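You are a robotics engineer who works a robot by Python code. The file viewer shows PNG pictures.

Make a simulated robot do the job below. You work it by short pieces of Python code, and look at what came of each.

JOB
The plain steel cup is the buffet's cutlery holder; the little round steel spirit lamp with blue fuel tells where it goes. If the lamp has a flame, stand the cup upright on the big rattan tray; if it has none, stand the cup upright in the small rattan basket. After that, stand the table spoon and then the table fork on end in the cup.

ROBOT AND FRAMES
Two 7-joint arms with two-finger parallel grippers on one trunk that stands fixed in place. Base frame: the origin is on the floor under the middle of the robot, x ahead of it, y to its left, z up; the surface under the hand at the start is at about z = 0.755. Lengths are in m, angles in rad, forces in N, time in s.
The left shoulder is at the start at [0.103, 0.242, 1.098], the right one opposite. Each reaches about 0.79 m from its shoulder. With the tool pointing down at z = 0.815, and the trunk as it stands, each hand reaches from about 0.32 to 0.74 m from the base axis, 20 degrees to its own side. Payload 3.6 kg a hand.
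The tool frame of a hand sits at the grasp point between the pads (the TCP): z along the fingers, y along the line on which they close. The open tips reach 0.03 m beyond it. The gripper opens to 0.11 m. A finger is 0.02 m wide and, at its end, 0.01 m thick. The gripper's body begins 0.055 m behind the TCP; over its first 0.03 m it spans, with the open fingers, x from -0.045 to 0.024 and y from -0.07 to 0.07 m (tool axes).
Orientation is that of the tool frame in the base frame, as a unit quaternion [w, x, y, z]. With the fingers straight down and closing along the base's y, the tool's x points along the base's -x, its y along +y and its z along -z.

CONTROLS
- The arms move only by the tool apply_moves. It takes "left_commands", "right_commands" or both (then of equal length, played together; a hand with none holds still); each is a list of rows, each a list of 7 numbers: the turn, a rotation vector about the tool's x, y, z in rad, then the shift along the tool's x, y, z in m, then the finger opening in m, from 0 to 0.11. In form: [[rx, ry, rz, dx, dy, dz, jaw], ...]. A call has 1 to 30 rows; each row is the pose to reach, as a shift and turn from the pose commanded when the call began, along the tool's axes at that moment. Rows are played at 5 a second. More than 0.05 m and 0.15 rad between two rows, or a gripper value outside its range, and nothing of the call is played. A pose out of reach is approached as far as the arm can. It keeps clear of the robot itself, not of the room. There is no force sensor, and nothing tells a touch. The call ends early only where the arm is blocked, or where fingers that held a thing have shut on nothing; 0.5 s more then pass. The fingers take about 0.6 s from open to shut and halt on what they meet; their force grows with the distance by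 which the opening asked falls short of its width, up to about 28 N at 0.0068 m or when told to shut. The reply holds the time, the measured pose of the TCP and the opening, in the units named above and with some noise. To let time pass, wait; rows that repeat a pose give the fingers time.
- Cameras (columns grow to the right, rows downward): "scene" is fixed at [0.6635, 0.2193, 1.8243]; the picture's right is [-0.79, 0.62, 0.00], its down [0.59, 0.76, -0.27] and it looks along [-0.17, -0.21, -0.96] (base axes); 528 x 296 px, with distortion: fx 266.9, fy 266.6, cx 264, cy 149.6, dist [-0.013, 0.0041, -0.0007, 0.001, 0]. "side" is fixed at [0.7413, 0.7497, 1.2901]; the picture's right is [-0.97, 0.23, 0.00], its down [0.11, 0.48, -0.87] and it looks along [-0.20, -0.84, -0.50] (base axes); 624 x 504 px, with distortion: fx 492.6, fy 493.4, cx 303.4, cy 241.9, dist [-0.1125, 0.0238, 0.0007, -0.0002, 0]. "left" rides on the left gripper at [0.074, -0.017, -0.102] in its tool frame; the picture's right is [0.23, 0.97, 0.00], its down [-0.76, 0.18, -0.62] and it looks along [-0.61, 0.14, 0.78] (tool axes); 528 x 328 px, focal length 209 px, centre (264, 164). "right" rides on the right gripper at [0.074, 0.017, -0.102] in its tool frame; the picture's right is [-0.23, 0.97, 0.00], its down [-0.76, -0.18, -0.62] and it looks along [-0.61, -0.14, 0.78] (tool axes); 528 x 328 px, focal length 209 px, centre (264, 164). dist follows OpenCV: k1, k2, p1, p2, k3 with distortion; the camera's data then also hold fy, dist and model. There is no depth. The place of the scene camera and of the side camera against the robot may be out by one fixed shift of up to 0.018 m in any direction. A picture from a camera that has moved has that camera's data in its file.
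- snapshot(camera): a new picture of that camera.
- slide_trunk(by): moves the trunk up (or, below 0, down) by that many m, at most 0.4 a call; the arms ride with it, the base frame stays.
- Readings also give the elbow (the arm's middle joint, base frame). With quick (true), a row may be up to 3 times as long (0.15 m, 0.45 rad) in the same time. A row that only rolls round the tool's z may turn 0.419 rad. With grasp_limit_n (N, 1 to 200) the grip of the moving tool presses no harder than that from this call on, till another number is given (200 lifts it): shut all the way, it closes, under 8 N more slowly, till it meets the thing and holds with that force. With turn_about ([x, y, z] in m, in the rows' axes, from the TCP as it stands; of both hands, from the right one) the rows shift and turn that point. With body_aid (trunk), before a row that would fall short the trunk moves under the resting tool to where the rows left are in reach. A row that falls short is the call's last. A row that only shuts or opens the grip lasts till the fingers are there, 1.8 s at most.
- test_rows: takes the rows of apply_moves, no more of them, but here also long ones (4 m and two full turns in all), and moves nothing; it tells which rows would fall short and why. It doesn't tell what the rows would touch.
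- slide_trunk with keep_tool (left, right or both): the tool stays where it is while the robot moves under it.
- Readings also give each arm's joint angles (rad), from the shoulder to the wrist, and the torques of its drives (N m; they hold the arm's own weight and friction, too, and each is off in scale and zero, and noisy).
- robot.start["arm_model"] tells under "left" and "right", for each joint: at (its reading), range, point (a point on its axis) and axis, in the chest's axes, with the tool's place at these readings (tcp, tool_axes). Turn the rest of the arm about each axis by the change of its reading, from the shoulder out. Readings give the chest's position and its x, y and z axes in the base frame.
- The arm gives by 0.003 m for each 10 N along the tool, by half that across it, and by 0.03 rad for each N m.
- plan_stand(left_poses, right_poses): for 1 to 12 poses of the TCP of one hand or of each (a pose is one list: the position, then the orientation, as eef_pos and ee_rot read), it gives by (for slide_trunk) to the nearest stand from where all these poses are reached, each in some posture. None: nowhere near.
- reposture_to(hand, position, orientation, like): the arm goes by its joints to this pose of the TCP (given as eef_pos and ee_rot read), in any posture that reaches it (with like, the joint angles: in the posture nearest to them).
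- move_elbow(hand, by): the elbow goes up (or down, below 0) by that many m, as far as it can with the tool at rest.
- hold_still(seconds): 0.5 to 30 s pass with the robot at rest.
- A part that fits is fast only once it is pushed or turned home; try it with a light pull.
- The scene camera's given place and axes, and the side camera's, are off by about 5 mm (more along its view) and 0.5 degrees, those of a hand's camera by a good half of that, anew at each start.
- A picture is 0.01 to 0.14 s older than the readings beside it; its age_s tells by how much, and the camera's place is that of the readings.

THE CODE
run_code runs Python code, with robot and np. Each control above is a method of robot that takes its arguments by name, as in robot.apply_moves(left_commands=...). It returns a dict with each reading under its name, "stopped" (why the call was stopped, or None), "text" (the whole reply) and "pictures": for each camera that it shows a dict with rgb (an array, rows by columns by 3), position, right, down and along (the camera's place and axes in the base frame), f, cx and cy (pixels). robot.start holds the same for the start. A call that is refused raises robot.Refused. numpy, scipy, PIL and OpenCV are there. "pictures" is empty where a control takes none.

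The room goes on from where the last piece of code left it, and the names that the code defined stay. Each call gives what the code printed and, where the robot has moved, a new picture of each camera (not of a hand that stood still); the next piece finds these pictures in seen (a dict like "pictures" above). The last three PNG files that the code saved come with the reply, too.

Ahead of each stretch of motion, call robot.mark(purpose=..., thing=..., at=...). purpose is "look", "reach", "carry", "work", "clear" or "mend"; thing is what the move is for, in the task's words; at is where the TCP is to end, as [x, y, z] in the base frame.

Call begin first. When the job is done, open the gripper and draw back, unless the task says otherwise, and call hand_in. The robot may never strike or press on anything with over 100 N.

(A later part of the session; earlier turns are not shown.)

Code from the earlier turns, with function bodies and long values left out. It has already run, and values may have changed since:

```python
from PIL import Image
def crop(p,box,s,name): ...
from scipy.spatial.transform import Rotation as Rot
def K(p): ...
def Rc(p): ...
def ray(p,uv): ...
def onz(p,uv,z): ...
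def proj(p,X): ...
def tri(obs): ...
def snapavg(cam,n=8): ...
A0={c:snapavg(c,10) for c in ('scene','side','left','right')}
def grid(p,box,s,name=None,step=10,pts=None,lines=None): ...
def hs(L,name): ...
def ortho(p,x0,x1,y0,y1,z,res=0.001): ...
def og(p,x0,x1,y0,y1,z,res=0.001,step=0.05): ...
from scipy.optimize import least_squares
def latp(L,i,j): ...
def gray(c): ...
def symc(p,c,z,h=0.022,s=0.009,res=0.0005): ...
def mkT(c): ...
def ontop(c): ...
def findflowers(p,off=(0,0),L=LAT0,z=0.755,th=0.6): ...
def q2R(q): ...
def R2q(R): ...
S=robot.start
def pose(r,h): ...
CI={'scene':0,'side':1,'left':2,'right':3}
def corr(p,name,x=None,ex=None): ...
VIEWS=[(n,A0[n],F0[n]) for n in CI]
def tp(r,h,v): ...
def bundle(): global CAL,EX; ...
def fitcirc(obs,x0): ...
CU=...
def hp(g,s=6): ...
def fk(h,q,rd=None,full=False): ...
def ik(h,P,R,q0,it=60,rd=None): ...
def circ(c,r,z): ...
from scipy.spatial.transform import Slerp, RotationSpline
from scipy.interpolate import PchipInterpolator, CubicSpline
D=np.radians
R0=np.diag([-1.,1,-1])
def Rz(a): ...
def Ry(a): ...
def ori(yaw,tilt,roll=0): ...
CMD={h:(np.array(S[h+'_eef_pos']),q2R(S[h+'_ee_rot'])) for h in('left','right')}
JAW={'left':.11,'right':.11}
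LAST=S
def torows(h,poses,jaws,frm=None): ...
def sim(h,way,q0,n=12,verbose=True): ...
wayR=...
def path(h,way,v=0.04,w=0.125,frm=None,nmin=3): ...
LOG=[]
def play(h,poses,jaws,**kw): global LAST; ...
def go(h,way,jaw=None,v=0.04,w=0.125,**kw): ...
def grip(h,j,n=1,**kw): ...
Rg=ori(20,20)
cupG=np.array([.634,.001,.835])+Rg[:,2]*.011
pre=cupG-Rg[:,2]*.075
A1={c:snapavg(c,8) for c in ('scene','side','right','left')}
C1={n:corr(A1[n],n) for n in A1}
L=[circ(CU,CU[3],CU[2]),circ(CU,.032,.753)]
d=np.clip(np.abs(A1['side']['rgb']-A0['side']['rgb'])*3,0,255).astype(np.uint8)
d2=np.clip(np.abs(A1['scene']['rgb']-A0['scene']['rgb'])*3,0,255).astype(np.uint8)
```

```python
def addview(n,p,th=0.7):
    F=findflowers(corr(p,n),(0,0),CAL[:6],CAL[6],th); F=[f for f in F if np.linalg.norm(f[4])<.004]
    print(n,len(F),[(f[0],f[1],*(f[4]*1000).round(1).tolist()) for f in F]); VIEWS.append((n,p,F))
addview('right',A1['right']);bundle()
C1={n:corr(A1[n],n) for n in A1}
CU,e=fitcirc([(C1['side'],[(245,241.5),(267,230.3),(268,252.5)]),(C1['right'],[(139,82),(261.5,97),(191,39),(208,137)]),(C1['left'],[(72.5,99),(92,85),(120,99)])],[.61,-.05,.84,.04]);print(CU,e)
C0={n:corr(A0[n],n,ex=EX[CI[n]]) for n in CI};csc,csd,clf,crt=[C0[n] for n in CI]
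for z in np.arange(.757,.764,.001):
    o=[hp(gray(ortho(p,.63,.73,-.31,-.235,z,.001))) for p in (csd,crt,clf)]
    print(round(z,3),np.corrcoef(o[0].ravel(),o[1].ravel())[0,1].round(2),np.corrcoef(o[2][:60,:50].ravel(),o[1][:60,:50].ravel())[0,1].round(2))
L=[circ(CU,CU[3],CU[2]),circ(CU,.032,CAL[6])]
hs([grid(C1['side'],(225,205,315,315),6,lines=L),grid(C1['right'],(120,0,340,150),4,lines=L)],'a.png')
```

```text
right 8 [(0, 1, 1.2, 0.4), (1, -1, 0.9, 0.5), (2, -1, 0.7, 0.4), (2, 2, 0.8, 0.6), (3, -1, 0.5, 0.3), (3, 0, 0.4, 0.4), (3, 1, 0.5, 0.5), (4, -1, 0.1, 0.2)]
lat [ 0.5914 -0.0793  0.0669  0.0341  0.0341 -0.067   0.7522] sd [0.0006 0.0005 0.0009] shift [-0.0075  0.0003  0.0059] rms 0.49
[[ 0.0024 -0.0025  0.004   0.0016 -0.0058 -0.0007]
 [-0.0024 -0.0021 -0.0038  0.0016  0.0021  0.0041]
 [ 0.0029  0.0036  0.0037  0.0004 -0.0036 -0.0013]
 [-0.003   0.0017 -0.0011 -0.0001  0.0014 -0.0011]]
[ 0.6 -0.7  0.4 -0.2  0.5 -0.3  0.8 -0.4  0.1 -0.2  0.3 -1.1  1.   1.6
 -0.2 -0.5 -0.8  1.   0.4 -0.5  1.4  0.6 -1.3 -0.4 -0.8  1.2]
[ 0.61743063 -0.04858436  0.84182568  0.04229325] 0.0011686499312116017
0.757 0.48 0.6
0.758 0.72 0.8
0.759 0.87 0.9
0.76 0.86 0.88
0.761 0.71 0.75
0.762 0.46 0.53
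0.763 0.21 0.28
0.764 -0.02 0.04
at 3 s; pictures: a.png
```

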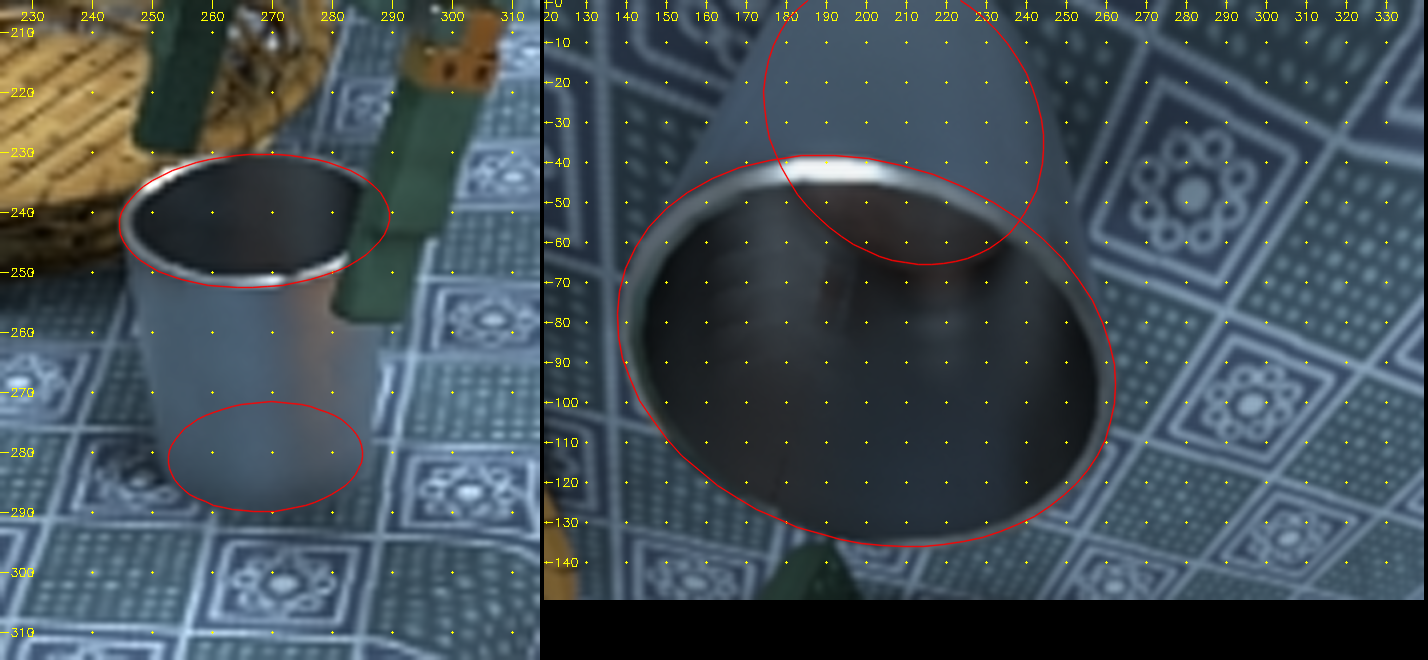

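```python
cupG=np.array([.6178,-.0486,.835])+Rg[:,2]*.011
robot.mark(purpose='reach',thing='steel cup',at=cupG.tolist())
r=go('right',[(cupG-Rg[:,2]*.068,Rg),(cupG,Rg)],v=0.022)
def cur(n,k=1): return corr(snapavg(n,k),n)
hs([grid(cur('side'),(225,205,315,315),5,lines=L),grid(cur('right'),(120,20,420,260),3,lines=L,step=20)],'a.png')
```

```text
right 8 rows; t 5.0 stopped None pos [ 0.6212 -0.0464  0.8245] err mm [-0.1  0.9 -0.2] rot err [ 0.004  0.001 -0.001] gap 0.11 
 q [1.59, 0.316, -1.557, 1.398, 1.552, -1.457, 1.215] tau [17.87, 0.0, 6.79, 0.63, -0.29, 0.21, -0.04] elbow [0.4028, -0.3084, 1.0337] chest [0.086, -0.0005, 1.1036]
at 5 s; pictures: scene, right, side, a.png
```

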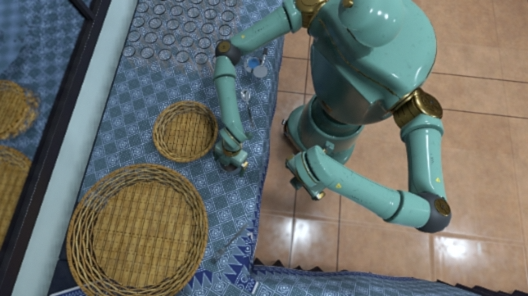

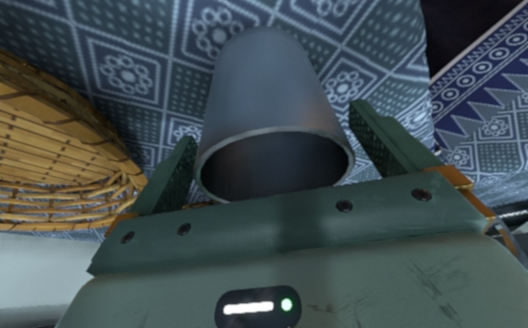

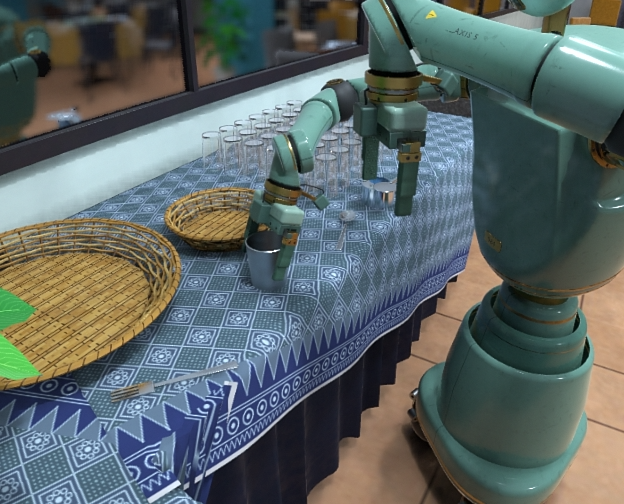

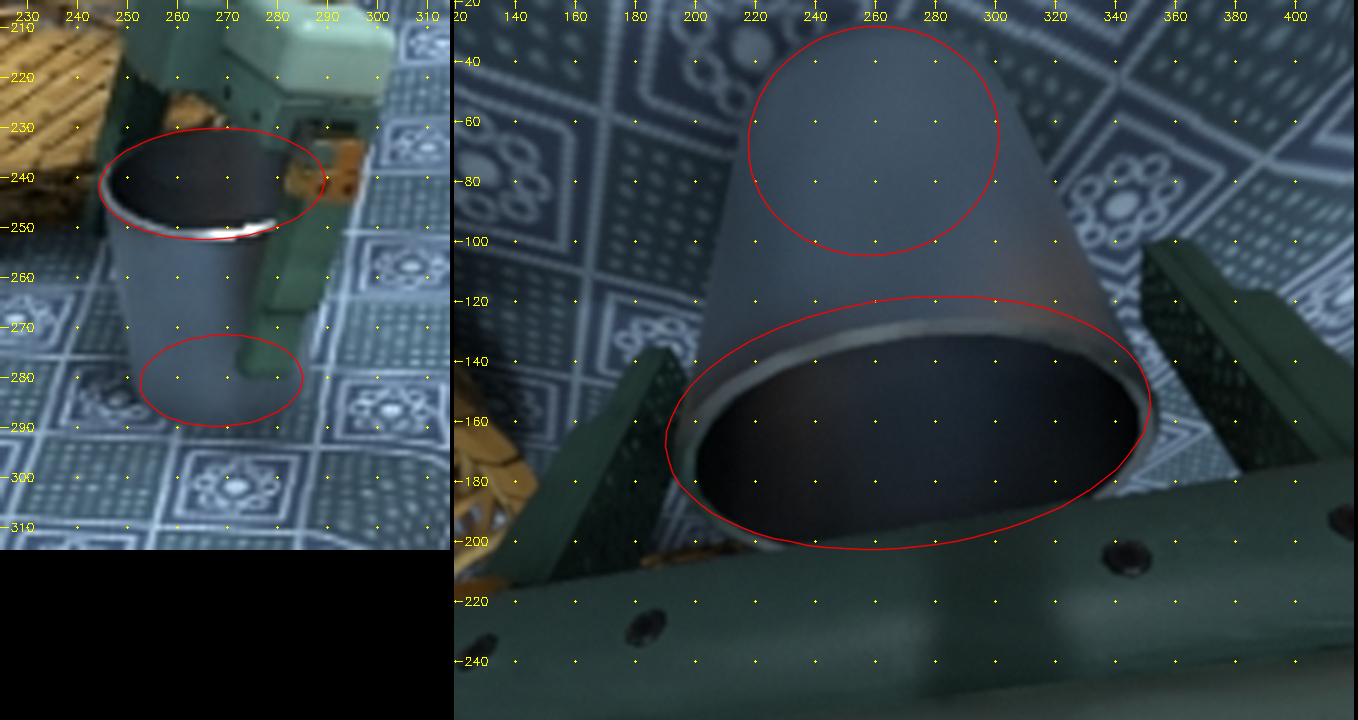

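```python
A2=snapavg('right',8); addview('right',A2)
r=grip('right',0.0)
assert 0.07<r['right_finger_gap']<0.09
CT=np.array([.659,-.255]); Rp=ori(20,20)
cupP=np.array([CT[0],CT[1],.835+.0072])+Rp[:,2]*.011
robot.mark(purpose='carry',thing='steel cup',at=cupP.tolist())
r=go('right',[(cupG+[0,-.005,.05],Rg),(cupG+[.008,-.05,.09],Rg),(cupP+[-.005,.03,.08],Rp),(cupP+[0,0,.02],Rp)],v=0.03)
```

```text
right 2 [(0, 1, 2.1, -0.4), (1, -1, 1.8, 2.3)]
right 1 rows; t 6.1 stopped None pos [ 0.6199 -0.0478  0.8259] err mm [-1.4 -0.5  1.2] rot err [0.003 0.005 0.001] gap 0.0819 
 q [1.592, 0.316, -1.557, 1.401, 1.555, -1.461, 1.218] tau [17.76, 0.25, 6.66, 0.45, -0.19, 0.16, -0.14] elbow [0.4028, -0.3084, 1.0337] chest [0.086, -0.0006, 1.1036]
right 13 rows; t 9.3 stopped None pos [ 0.6599 -0.2541  0.8525] err mm [-2.6 -0.4  0.6] rot err [-0.001 -0.004 -0.003] gap 0.0819 
 q [1.576, 0.719, -1.419, 1.374, 1.7, -1.421, 0.724] tau [17.89, 1.03, 7.04, -0.22, -0.21, 0.35, -0.09] elbow [0.3526, -0.4274, 1.0466] chest [0.0842, -0.0005, 1.1044]
at 9 s; pictures: scene, right, side
```

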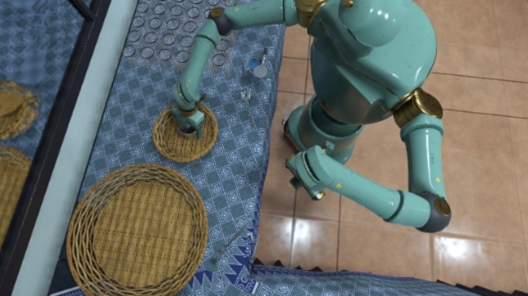

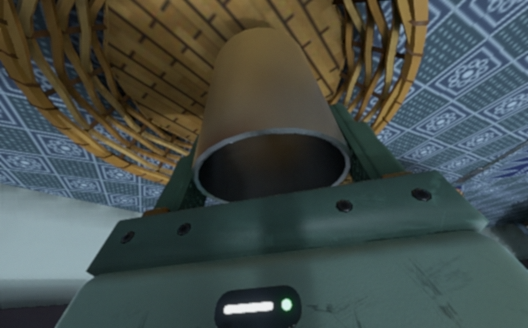

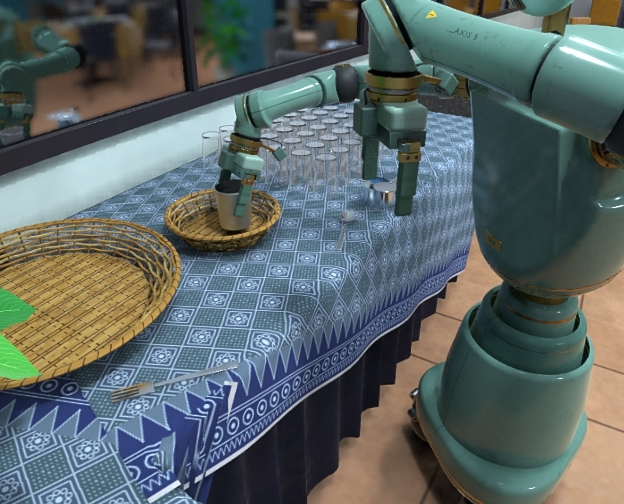

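```python
r=go('right',[(cupP+[0,0,-.0005],Rp)],v=0.01)
robot.mark(purpose='clear',thing='steel cup',at=(cupP-Rp[:,2]*.08).tolist())
r=grip('right',0.105)
A3=snapavg('right',6)
spE=tri([(csc,(252.8,127.5)),(csd,(338,249.2))])[0];spT=tri([(csc,(244.2,88.3)),(csd,(348,209.5))])[0]
dS=(spT-spE)*[1,1,0];dS/=np.linalg.norm(dS);yawS=np.degrees(np.arctan2(-dS[1],-dS[0]));print(spE,spT,yawS)
spG=spE+dS*.036;spG[2]=.7835
up=cupP-Rp[:,2]*.08
ps=path('right',[(up,Rp),(np.array([.54,-.23,.92]),ori(40,10)),(spG+[0,0,.05],ori(yawS,0))],v=0.035)
js=[float(np.interp(np.linalg.norm(p[:2]-cupP[:2]),[.07,.2],[.105,.04])) for p,R in ps]
robot.mark(purpose='reach',thing='table spoon',at=spG.tolist())
r=play('right',ps,js)
```

```text
right 4 rows; t 10.4 stopped None pos [ 0.6622 -0.2521  0.8316] err mm [-0.3  1.6  0.2] rot err [-0.002 -0.002 -0.002] gap 0.0819 
 q [1.539, 0.707, -1.421, 1.351, 1.662, -1.379, 0.703] tau [18.66, 1.51, 6.16, 0.4, -0.05, 0.29, 0.04] elbow [0.3527, -0.4198, 1.0353] chest [0.0842, -0.0005, 1.1044]
right 1 rows; t 10.9 stopped None pos [ 0.6611 -0.254   0.8331] err mm [-1.4 -0.3  1.7] rot err [-0.002 -0.002 -0.002] gap 0.105 
 q [1.539, 0.709, -1.421, 1.349, 1.663, -1.379, 0.702] tau [18.4, 2.15, 7.13, -0.37, -0.07, 0.26, -0.09] elbow [0.355, -0.4235, 1.035] chest [0.0842, -0.0004, 1.1044]
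[ 0.4492969  -0.13008766  0.75346454] [ 0.37013527 -0.29919269  0.76051925] 64.9147166256526
right 12 rows; t 13.7 stopped None pos [ 0.4315 -0.1633  0.8333] err mm [-2.5 -0.6 -0.2] rot err [ 0.001 -0.002  0.   ] gap 0.0397 
 q [1.59, 0.77, -1.583, 2.117, 1.927, -1.827, 0.796] tau [13.16, 0.45, 6.85, 0.73, 0.0, 0.14, -0.09] elbow [0.3414, -0.4355, 1.0468] chest [0.0841, -0.0005, 1.1044]
at 14 s; pictures: scene, right, side
```

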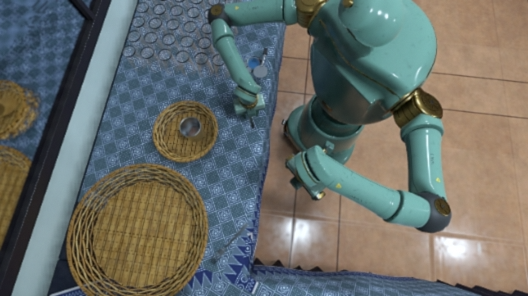

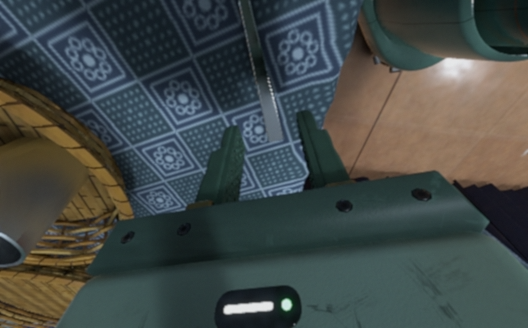

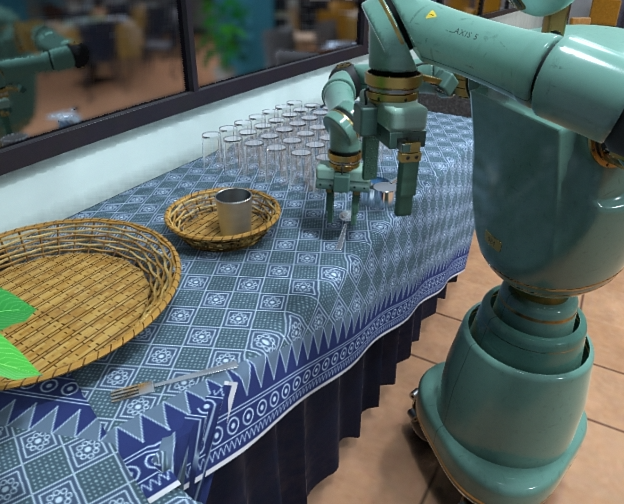

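```python
A4={c:snapavg(c,10) for c in ('scene','side','right')}
addview('right',A4['right']);bundle();print(EX.round(4))
C4={n:corr(A4[n],n) for n in A4}
p,R=pose(LAST,'right');print(p,(A4['right']['position']-p)@R,(C4['right']['position']-p)@R)
def fing(p,R,g):
    return [np.array([p+R@np.array(v) for v in [(.01,s*g/2,-.03),(.01,s*g/2,.03),(-.01,s*g/2,.03),(-.01,s*g/2,-.03)]]) for s in(-1,1)]
grid(C4['right'],(190,0,350,190),5,'a.png',lines=fing(p,R,.0397)+[np.array([spE,spE+dS*.12])])
hs([grid(C4['side'],(315,195,375,260),10,lines=fing(p,R,.0397)),grid(C4['side'],(205,180,265,245),10,lines=[circ(CT,.041,.852)])],'b.png')
Image.fromarray(og(C4['right'],.38,.48,-.24,-.11,CAL[6]+.003,.0002,.02)).save('c.png')
```

```text
right 4 [(-2, 1, 0.1, 0.6), (-2, 2, 0.3, 0.4), (-1, 1, 0.3, 0.6), (0, 1, 0.6, 0.8)]
lat [ 0.5911 -0.0792  0.0668  0.0341  0.0341 -0.0669  0.7529] sd [0.0005 0.0004 0.0008] shift [-0.0081 -0.0003  0.0055] rms 0.54
[[ 0.0025 -0.0022  0.0042  0.0015 -0.0059 -0.001 ]
 [-0.0024 -0.0023 -0.0034  0.0019  0.0018  0.0041]
 [ 0.0029  0.0036  0.0036  0.0007 -0.0038 -0.0015]
 [-0.0033  0.0014 -0.0012 -0.0003  0.0018 -0.001 ]]
[ 0.5 -0.5  0.4  0.   0.4 -0.2  0.7 -0.3  0.  -0.1  0.5 -1.1  1.2  1.6
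 -0.2 -0.4 -0.8  1.   0.4 -0.4  1.4  0.7 -1.4 -0.1 -0.9  1.4]
[[ 0.     -0.      0.      0.     -0.0001 -0.    ]
 [-0.     -0.     -0.      0.      0.      0.0001]
 [ 0.0001  0.0001  0.0001  0.0001 -0.0002 -0.0001]
 [ 0.0002  0.0002  0.0001  0.      0.0007 -0.0005]
 [ 0.0001  0.0002 -0.0004 -0.0003  0.0001  0.0002]
 [-0.0004 -0.0013  0.0002  0.0003 -0.0005  0.0002]
 [-0.0001  0.0001 -0.     -0.     -0.     -0.0001]]
[ 0.4315 -0.1633  0.8333] [ 0.07386516  0.01538317 -0.10164131] [ 0.07421595  0.01210687 -0.10345107]
at 14 s; pictures: a.png, b.png, c.png
```

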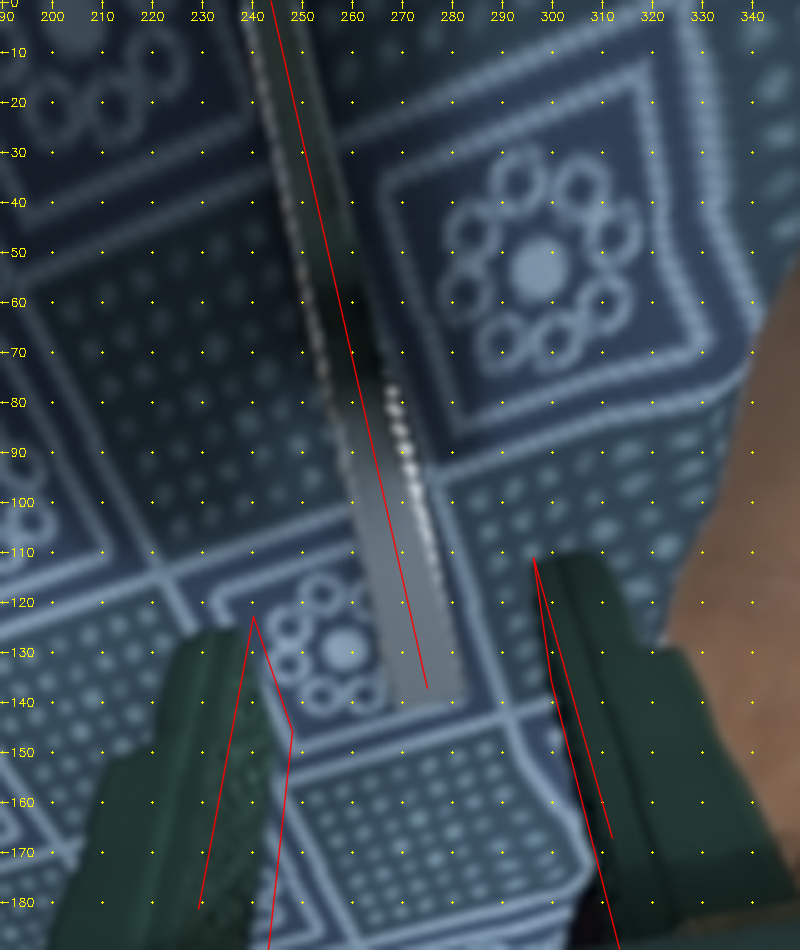

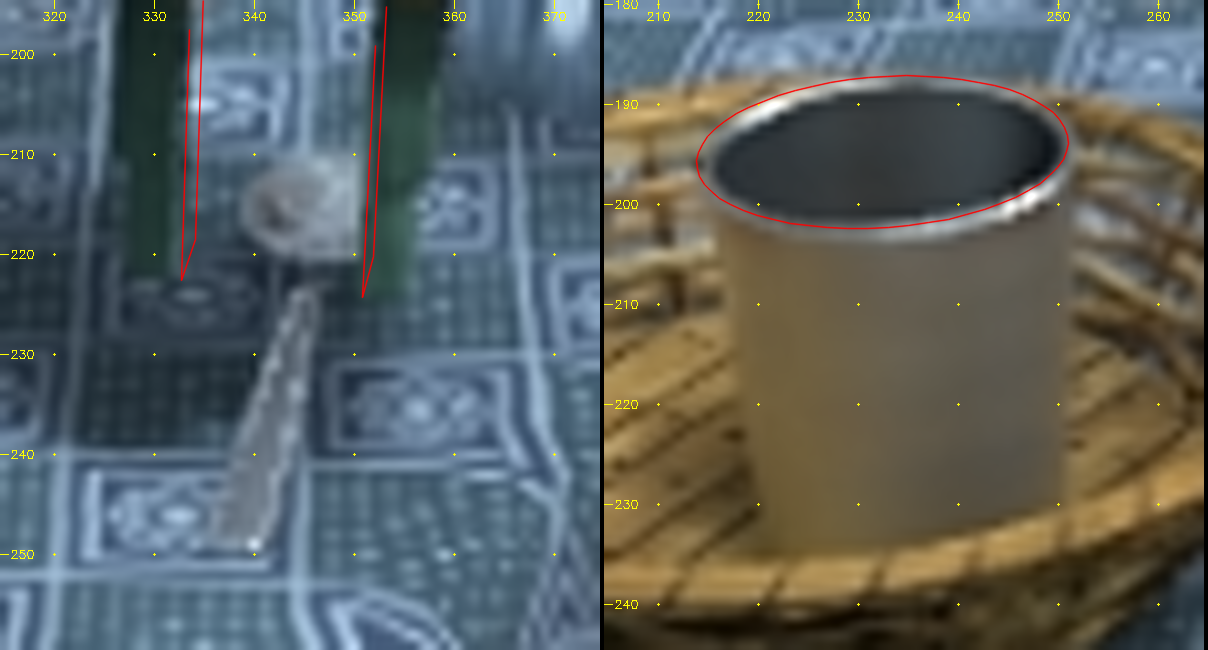

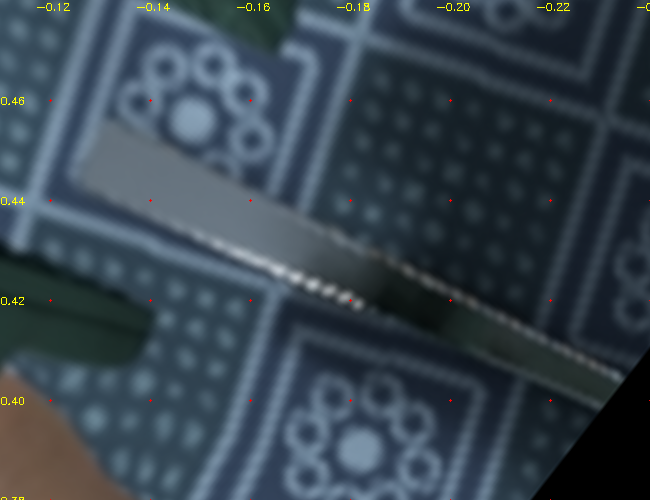

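```python
spG=np.array([.4345,-.1615,.7832]);Rs=ori(65,0)
robot.mark(purpose='reach',thing='table spoon',at=spG.tolist())
r=go('right',[(spG,Rs)],v=0.016,jaw=0.034)
A5=snapavg('right',10);C5=corr(A5,'right')
CAMT={h:((A0[h]['position']-pose(S,h)[0])@pose(S,h)[1],pose(S,h)[1].T@Rc(A0[h])) for h in('left','right')}
def tcpof(h,A):
    R=Rc(A)@CAMT[h][1].T; return A['position']-R@CAMT[h][0],R
p,R=tcpof('right',A5);print('tcp now',p,CAMT['right'][0])
for z in np.arange(.749,.758,.0005):
    o=[hp(gray(ortho(q,.475,.53,-.20,-.13,z,.0005)),8) for q in (C4['right'],C5)]
    print(round(z,4),np.corrcoef(o[0].ravel(),o[1].ravel())[0,1].round(2),end=' | ')
hs([grid(C5,(190,0,350,190),4,lines=fing(p,R,r['right_finger_gap'])),grid(cur('side',6),(315,205,375,265),10,lines=fing(p,R,r['right_finger_gap']))],'a.png')
```

```text
right 5 rows; t 15.0 stopped None pos [ 0.4341 -0.1603  0.7857] err mm [-0.4  1.2  2.5] rot err [-0.    -0.    -0.001] gap 0.0334 
 q [1.471, 0.745, -1.6, 2.051, 1.773, -1.754, 0.735] tau [11.65, 2.05, 4.99, 0.74, 0.1, 0.08, -0.14] elbow [0.3382, -0.4308, 1.0192] chest [0.0838, -0.0002, 1.1045]
tcp now [ 0.43503218 -0.16192916  0.78683212] [ 0.07386726  0.01634493 -0.10143274]
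0.749 -0.1 | 0.7495 -0.08 | 0.75 -0.06 | 0.7505 -0.04 | 0.751 -0.02 | 0.7515 -0.0 | 0.752 0.02 | 0.7525 0.05 | 0.753 0.08 | 0.7535 0.11 | 0.754 0.14 | 0.7545 0.17 | 0.755 0.21 | 0.7555 0.24 | 0.756 0.27 | 0.7565 0.3 | 0.757 0.33 | 0.7575 0.36 | 0.758 0.39 |
at 15 s; pictures: scene, right, side, a.png
```

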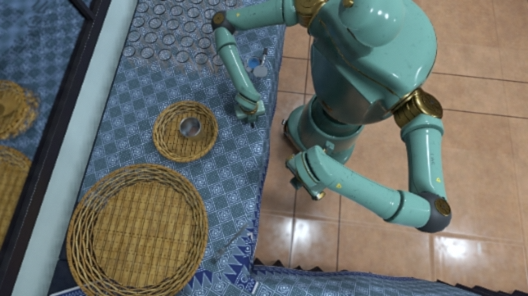

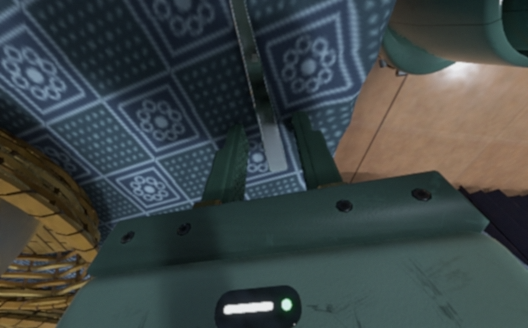

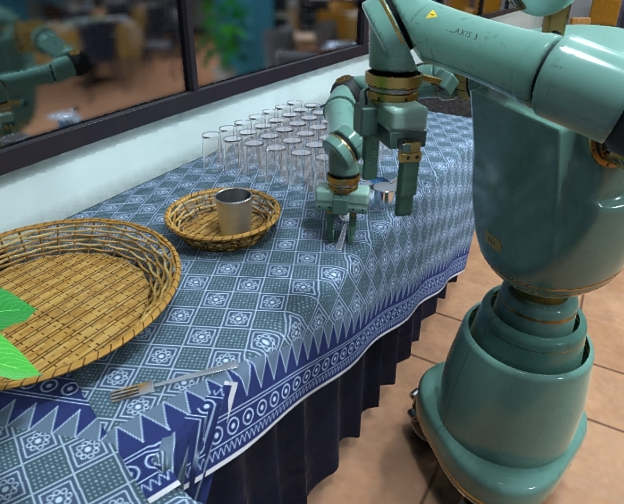

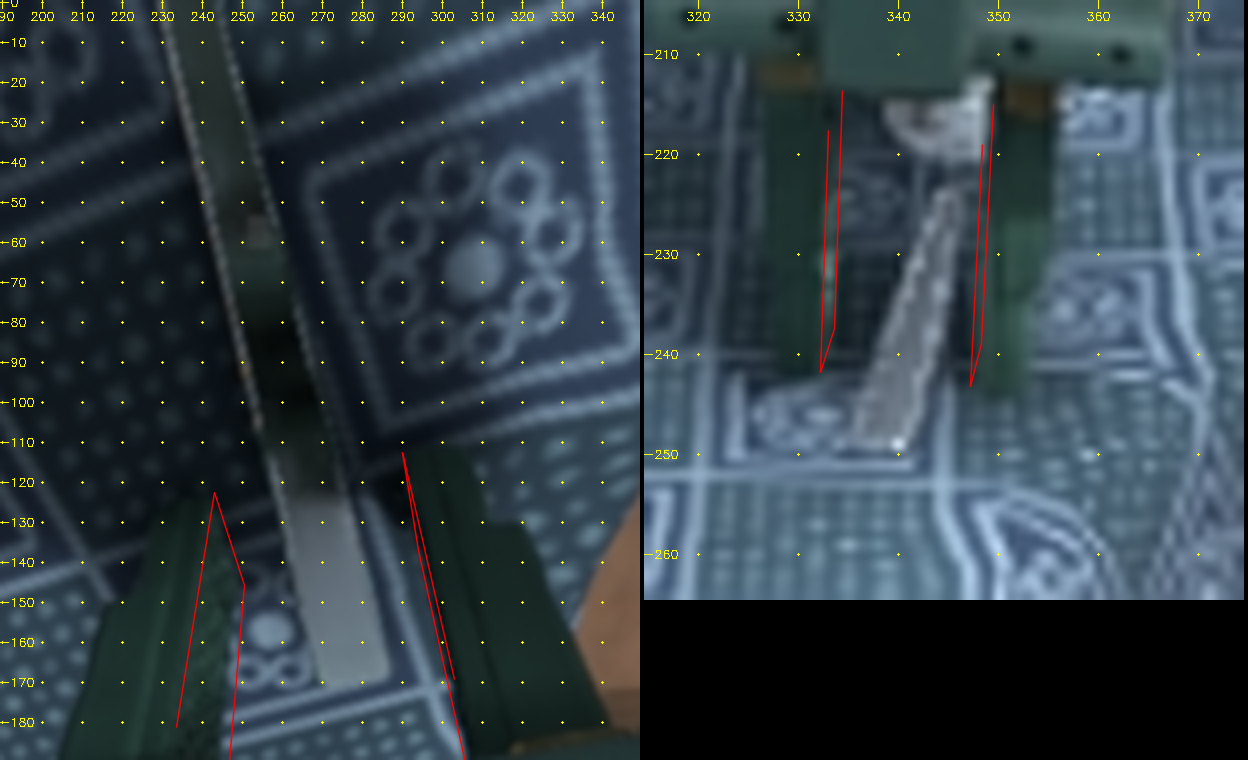

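```python
for h,c,r_ in LOG: print(((fk(h,r_[h+'_joint angles'],r_)[0]-c[0])*1000).round(1),((np.array(r_[h+'_eef_pos'])-c[0])*1000).round(1))
def pnp(n,A,F):
    X=np.array([[*latp(CAL,f[0],f[1]),CAL[6]] for f in F]);uv=np.array([f[2] for f in F])
    s=least_squares(lambda e:np.r_[(proj(corr(A,n,ex=e),X)-uv).ravel()/.25,e[:3]/.003,e[3:]/.004],np.zeros(6),x_scale=.001)
    q=corr(A,n,ex=s.x);print('pnp',len(F),'shift mm',((q['position']-corr(A,n)['position'])*1000).round(1),s.x[3:].round(4),'rms',np.sqrt((s.fun**2).mean()).round(2));return q
def flw(n,A,th=.5): return [f for f in findflowers(corr(A,n),(0,0),CAL[:6],CAL[6],th) if np.linalg.norm(f[4])<.006]
F5=flw('right',A5);print([(f[0],f[1],round(float(f[3]),2),(f[4]*1000).round(1)) for f in F5])
Q5=pnp('right',A5,F5);Q4=pnp('right',A4['right'],flw('right',A4['right']))
print(Q4['position']-Q5['position'],tcpof('right',A4['right'])[0])
print('handle end',tri([(Q4,(275,140.3)),(Q5,(278.3,170.5)),(C4['side'],(338,249.2))]))
print([robot.snapshot(camera='right')['pictures']['right']['position'] for i in range(3)])
```

```text
[ 0.3 -0.   0.6] [-1.5 -0.   0.1]
[ 1.  -0.8  0.5] [-0.1  0.9 -0.2]
[ 0.3 -0.5  1.5] [-1.4 -0.5  1.2]
[-2.5  0.1  2. ] [-2.6 -0.4  0.6]
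[-1.8  0.2  2.3] [-0.3  1.6  0.2]
[-1.6 -1.5  2.2] [-1.4 -0.3  1.7]
[-2.5 -1.   1.3] [-2.5 -0.6 -0.2]
[-1.1  0.3  3.4] [-0.4  1.2  2.5]
[(-2, 1, 0.81, array([2.7, 0. ])), (-1, 1, 0.87, array([3.7, 0.5]))]
pnp 2 shift mm [-1.3  0.1 -1.7] [0.0006 0.0005 0.0003] rms 0.24
pnp 6 shift mm [0.3 0.  0.3] [0.0005 0.0004 0.0008] rms 0.21
[-0.0012346  -0.00187199  0.04858551] [ 0.43241308 -0.16356884  0.8336099 ]
handle end (array([ 0.45079209, -0.12759634,  0.75563188]), [array([0.5, 0.2]), array([-0.5, -0.3]), array([-0., -0.])])
[array([ 0.3889, -0.222 ,  0.8882]), array([ 0.3889, -0.222 ,  0.8882]), array([ 0.3889, -0.222 ,  0.8882])]
at 15 s; pictures: none, as the robot has not moved
```

```python
r=grip('right',0.0)
A6=snapavg('right',6)
assert 0.005<r['right_finger_gap']<0.016
robot.mark(purpose='carry',thing='table spoon',at=[.68,-.26,.92])
r=go('right',[(spG+[.003,0,.04],Rs),(spG+[.03,-.012,.11],ori(58,10))],v=0.03)
A7=snapavg('right',6)
hs([grid(A6,(190,0,350,190),3),grid(A7,(190,0,350,190),3),grid(cur('side',6),(290,150,390,250),6)],'a.png')
```

```text
right 1 rows; t 15.6 stopped None pos [ 0.4332 -0.1609  0.7852] err mm [-1.3  0.6  2. ] rot err [-0.    -0.    -0.001] gap 0.0127 
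 q [1.471, 0.745, -1.602, 2.054, 1.773, -1.754, 0.738] tau [12.63, 0.58, 5.47, -0.13, -0.1, 0.06, -0.12] elbow [0.3382, -0.4308, 1.0192] chest [0.0837, -0.0003, 1.1045]
right 6 rows; t 17.3 stopped None pos [ 0.4639 -0.1733  0.8942] err mm [-0.6  0.2  1. ] rot err [ 0.003 -0.003  0.003] gap 0.0127 
 q [1.658, 0.88, -1.459, 2.121, 1.984, -1.738, 0.754] tau [14.18, 0.16, 6.61, -0.56, 0.09, 0.04, -0.12] elbow [0.3225, -0.4644, 1.0718] chest [0.0841, -0.0005, 1.1044]
at 17 s; pictures: scene, right, side, a.png
```

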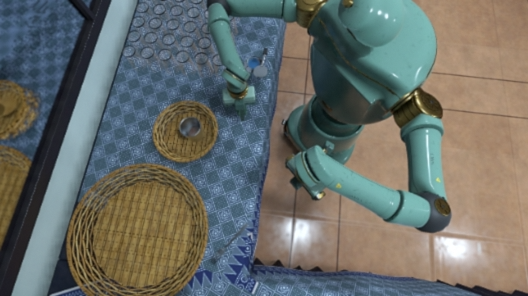

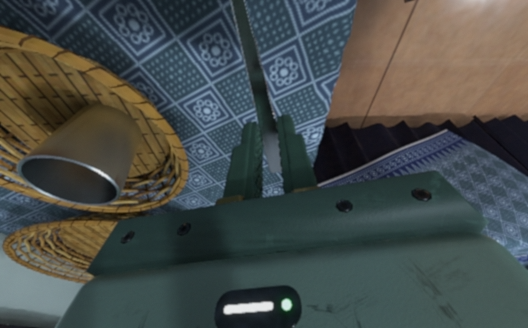

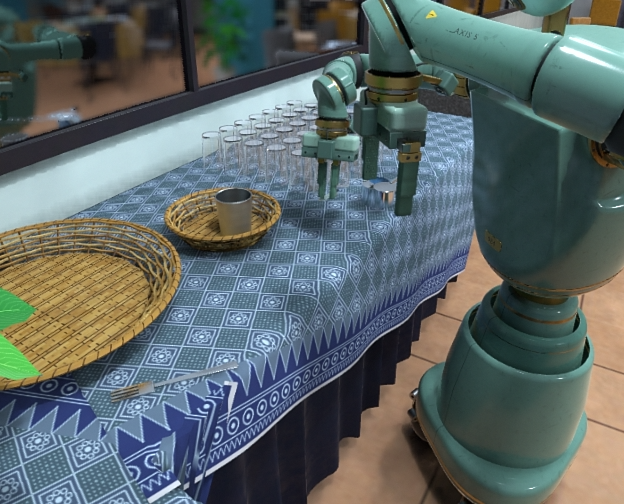

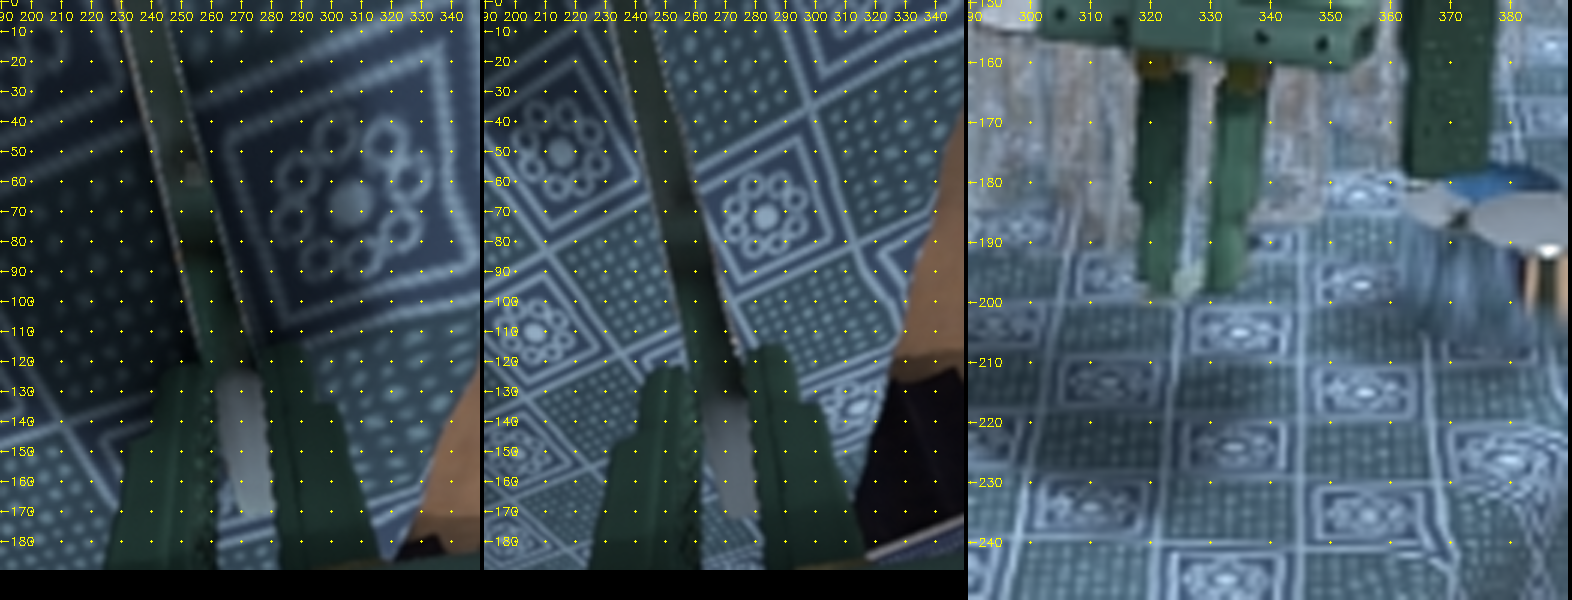

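```python
C7=pnp('right',A7,flw('right',A7)); s7=cur('side',8); c7=cur('scene',8)
L=[circ(CT,.041,.85)]
hs([grid(C7,(10,95,150,215),5,lines=L),grid(c7,(170,108,212,148),12,lines=L)],'a.png')
print('glass',tri([(csd,(326,157.5)),(crt,(122,49))]),tri([(csd,(301,152.5)),(crt,(122,49))]))
SPT=np.array([.152,0,.022])
def tcp_for(tip,R,off): return np.array(tip)-R@off
Ri=ori(-10,76);dl=np.array([np.cos(D(-10)),np.sin(D(-10)),0])
tipB=np.array([CT[0],CT[1],.767])+dl*.007
way=[(np.array([.57,-.215,1.0]),ori(25,45)),(tcp_for(tipB+[0,0,.115],Ri,SPT),Ri)]
ps=path('right',way,v=.035,w=.12)
q=LAST['right_joint angles']
for p,R in ps+[(tcp_for(tipB,Ri,SPT),Ri)]:
    q,e=ik('right',p,R,q,rd=LAST);t=p+R@SPT;print(p.round(3),'tip',t.round(3),'d',np.linalg.norm(t[:2]-CT).round(3),q.round(2),fk('right',q,LAST,True)[2][3].round(2))
print(robot.test_rows(right_commands=torows('right',ps+[(tcp_for(tipB,Ri,SPT),Ri)],[0]*(len(ps)+1))))
```

```text
pnp 7 shift mm [-0.1 -0.2 -0.1] [-0.0005 -0.0009  0.0007] rms 0.24
glass (array([ 0.41883551, -0.45896786,  0.85441815]), [array([-11.7,  -3.5]), array([ -2.8, -24.8])]) (array([ 0.44974811, -0.47601784,  0.85500374]), [array([0.6, 0.1]), array([0.2, 1.1])])
[ 0.471 -0.176  0.902] tip [ 0.391 -0.296  0.849] d 0.271 [ 1.66  0.89 -1.44  2.12  1.97 -1.72  0.76] [ 0.32 -0.47  1.07]
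[ 0.484 -0.181  0.919] tip [ 0.399 -0.292  0.855] d 0.263 [ 1.67  0.93 -1.4   2.12  1.93 -1.67  0.78] [ 0.31 -0.47  1.08]
[ 0.498 -0.187  0.937] tip [ 0.409 -0.287  0.861] d 0.252 [ 1.67  0.96 -1.36  2.12  1.88 -1.62  0.81] [ 0.3  -0.48  1.08]
[ 0.512 -0.192  0.953] tip [ 0.422 -0.281  0.867] d 0.239 [ 1.67  0.99 -1.33  2.13  1.83 -1.56  0.84] [ 0.3  -0.49  1.08]
[ 0.527 -0.198  0.968] tip [ 0.436 -0.275  0.871] d 0.224 [ 1.66  1.02 -1.29  2.12  1.76 -1.51  0.88] [ 0.29 -0.49  1.08]
[ 0.541 -0.204  0.981] tip [ 0.452 -0.268  0.874] d 0.208 [ 1.65  1.03 -1.27  2.12  1.68 -1.45  0.92] [ 0.29 -0.5   1.08]
[ 0.556 -0.21   0.992] tip [ 0.469 -0.261  0.876] d 0.19 [ 1.64  1.05 -1.24  2.11  1.59 -1.38  0.97] [ 0.28 -0.5   1.08]
[ 0.571 -0.215  1.001] tip [ 0.488 -0.254  0.877] d 0.171 [ 1.61  1.05 -1.23  2.11  1.49 -1.33  1.04] [ 0.28 -0.5   1.08]
[ 0.586 -0.221  1.008] tip [ 0.51  -0.252  0.878] d 0.149 [ 1.6   1.04 -1.22  2.1   1.35 -1.33  1.14] [ 0.28 -0.5   1.07]
[ 0.602 -0.228  1.015] tip [ 0.534 -0.25   0.879] d 0.125 [ 1.59  1.02 -1.22  2.1   1.22 -1.33  1.25] [ 0.29 -0.49  1.07]
[ 0.617 -0.234  1.021] tip [ 0.558 -0.25   0.88 ] d 0.101 [ 1.57  1.   -1.22  2.08  1.09 -1.36  1.35] [ 0.29 -0.49  1.07]
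[ 0.633 -0.24   1.027] tip [ 0.584 -0.25   0.881] d 0.075 [ 1.55  0.96 -1.22  2.05  0.96 -1.38  1.45] [ 0.3  -0.48  1.06]
[ 0.649 -0.246  1.031] tip [ 0.611 -0.251  0.882] d 0.049 [ 1.53  0.92 -1.21  2.01  0.83 -1.42  1.55] [ 0.31 -0.47  1.05]
[ 0.665 -0.252  1.034] tip [ 0.638 -0.253  0.883] d 0.021 [ 1.5   0.88 -1.21  1.96  0.7  -1.45  1.64] [ 0.32 -0.46  1.04]
[ 0.676 -0.257  1.035] tip [ 0.657 -0.255  0.882] d 0.002 [ 1.49  0.85 -1.21  1.92  0.62 -1.48  1.7 ] [ 0.32 -0.46  1.04]
[ 0.681 -0.259  1.035] tip [ 0.666 -0.256  0.882] d 0.007 [ 1.48  0.83 -1.21  1.9   0.58 -1.49  1.73] [ 0.33 -0.45  1.04]
[ 0.681 -0.259  0.92 ] tip [ 0.666 -0.256  0.767] d 0.007 [ 1.28  0.8  -1.31  1.8   0.25 -1.34  1.88] [ 0.31 -0.45  0.99]
{'stopped': None, 'text': 'every row is in reach', 'every row is in reach': '', 'pictures': {}}
at 17 s; pictures: scene, side, a.png
```

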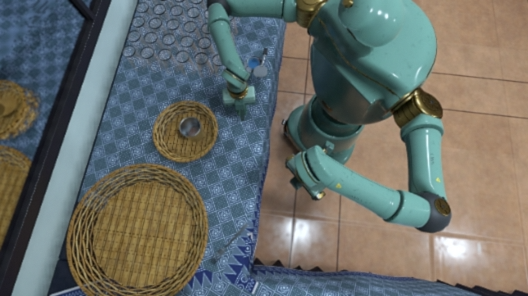

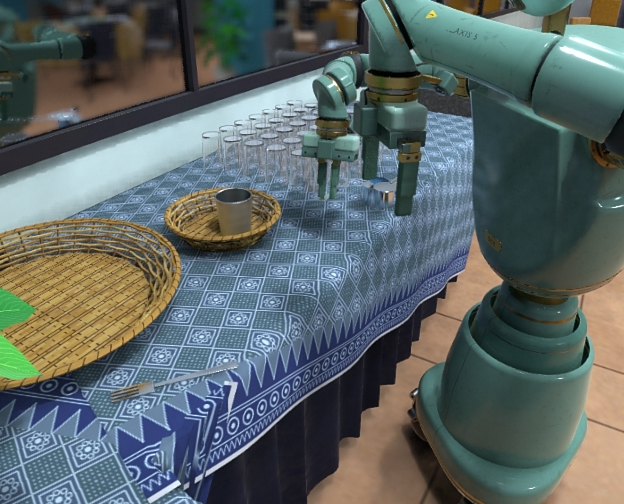

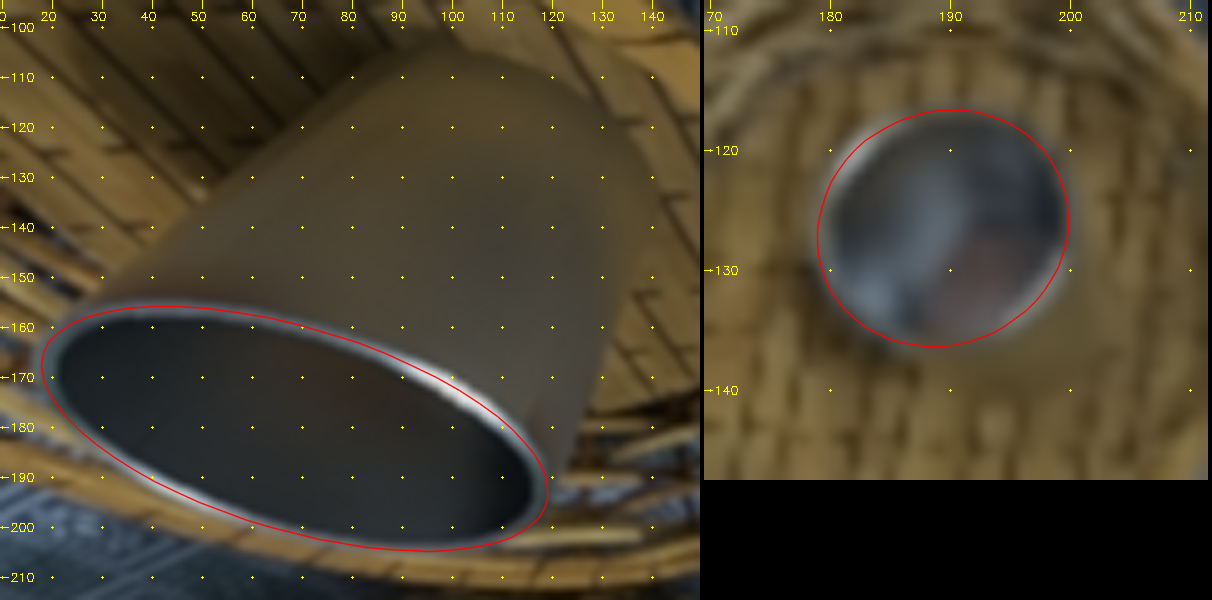

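```python
robot.mark(purpose='carry',thing='table spoon',at=tcp_for(tipB,Ri,SPT).tolist())
r=play('right',ps,[0.]*len(ps))
def spl(p,R): return [np.array([p+R@np.array(v) for v in [(-.036,0,.029),(.09,0,.028),(.152,0,.022)]])]
p,R=pose(r,'right');L=[circ(CT,.041,.85)]
s8,c8,r8=cur('side',8),cur('scene',8),cur('right',6)
hs([grid(s8,(195,70,285,245),5,lines=L,pts=spl(p,R)[0]),grid(c8,(160,90,222,148),10,lines=L,pts=spl(p,R)[0]),grid(r8,(220,0,320,190),3)],'a.png')
```

```text
right 16 rows; t 20.9 stopped None pos [ 0.6794 -0.2587  1.0352] err mm [-1.7  0.2  0.4] rot err [-0.001 -0.001  0.001] gap 0.0127 
 q [1.477, 0.833, -1.206, 1.909, 0.585, -1.492, 1.723] tau [15.72, 2.02, 7.12, 0.7, -0.83, -0.07, -0.12] elbow [0.3217, -0.4535, 1.0348] chest [0.0842, -0.0005, 1.1042]
at 21 s; pictures: scene, right, side, a.png
```

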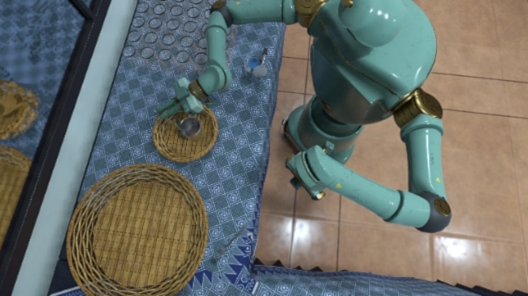

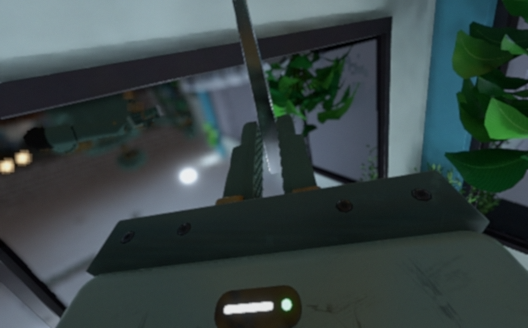

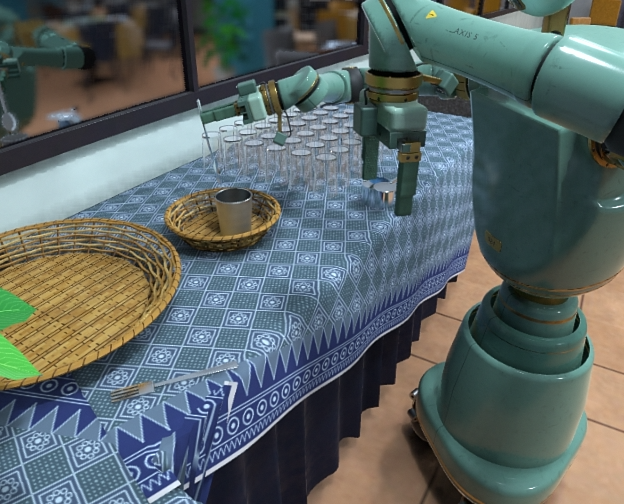

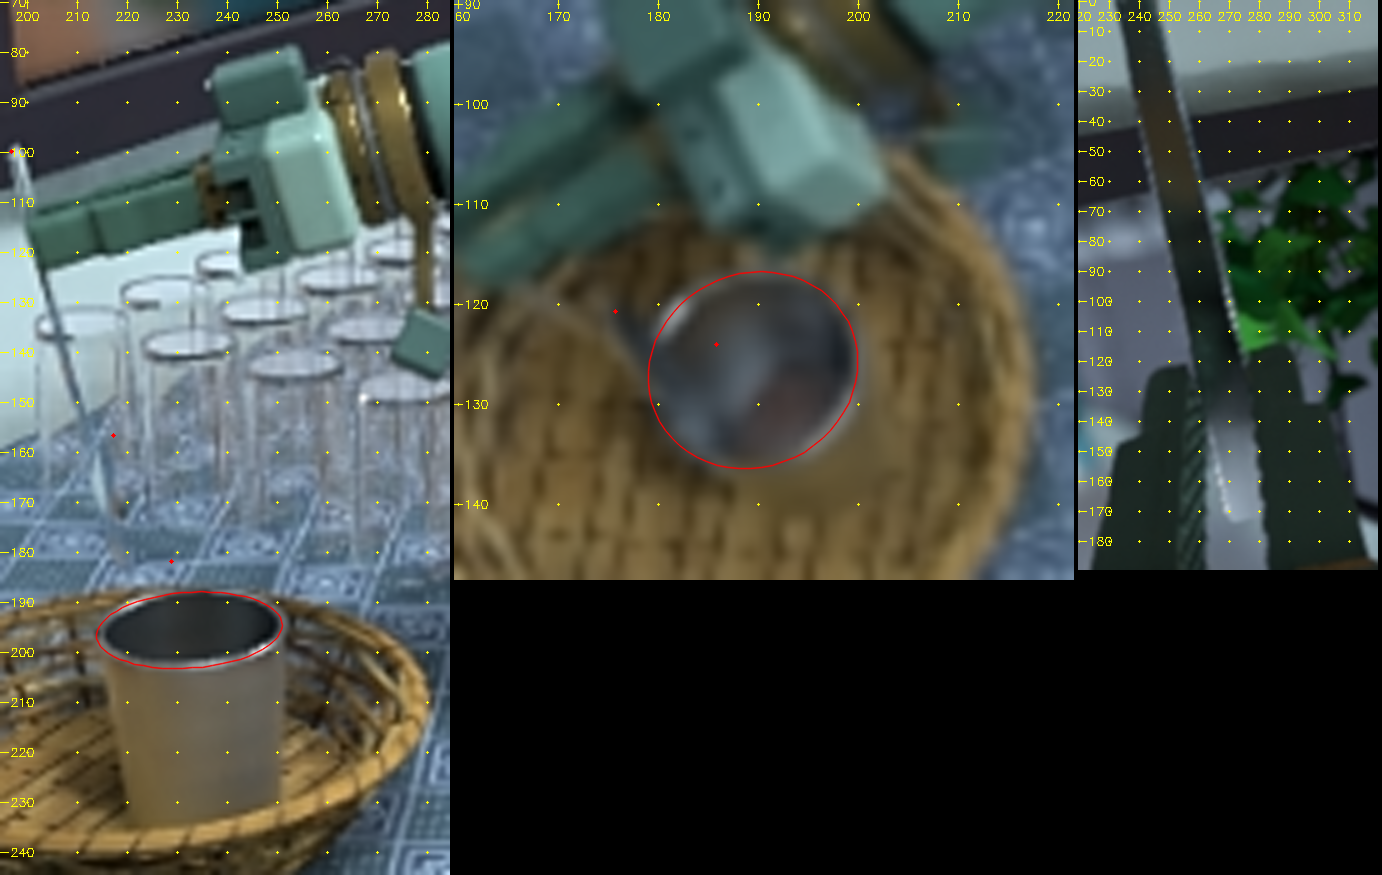

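```python
def dif(a,b,g=5): q=dict(a);q['rgb']=np.abs(a['rgb']-b['rgb'])*g;return q
hs([grid(dif(s8,s7),(185,90,255,205),8,lines=L,pts=spl(p,R)[0]),grid(dif(c8,c7),(145,100,205,148),12,lines=L,pts=spl(p,R)[0])],'a.png')
def onplane(c,uv,p,R):
    v=ray(c,uv);n=R[:,1];o=c['position'];return (o+v*((p-o)@n)/(v@n)-p)@R
for uv in [(198,99),(204,128),(208,143),(212,156),(219,173)]: print(uv,onplane(s8,uv,p,R).round(4))
```

```text
(198, 99) [-0.0369 -0.      0.026 ]
(204, 128) [ 0.0234 -0.      0.0342]
(208, 143) [0.0563 0.     0.0368]
(212, 156) [0.0859 0.     0.0381]
(219, 173) [ 0.1267 -0.      0.0362]
at 21 s; pictures: a.png
```

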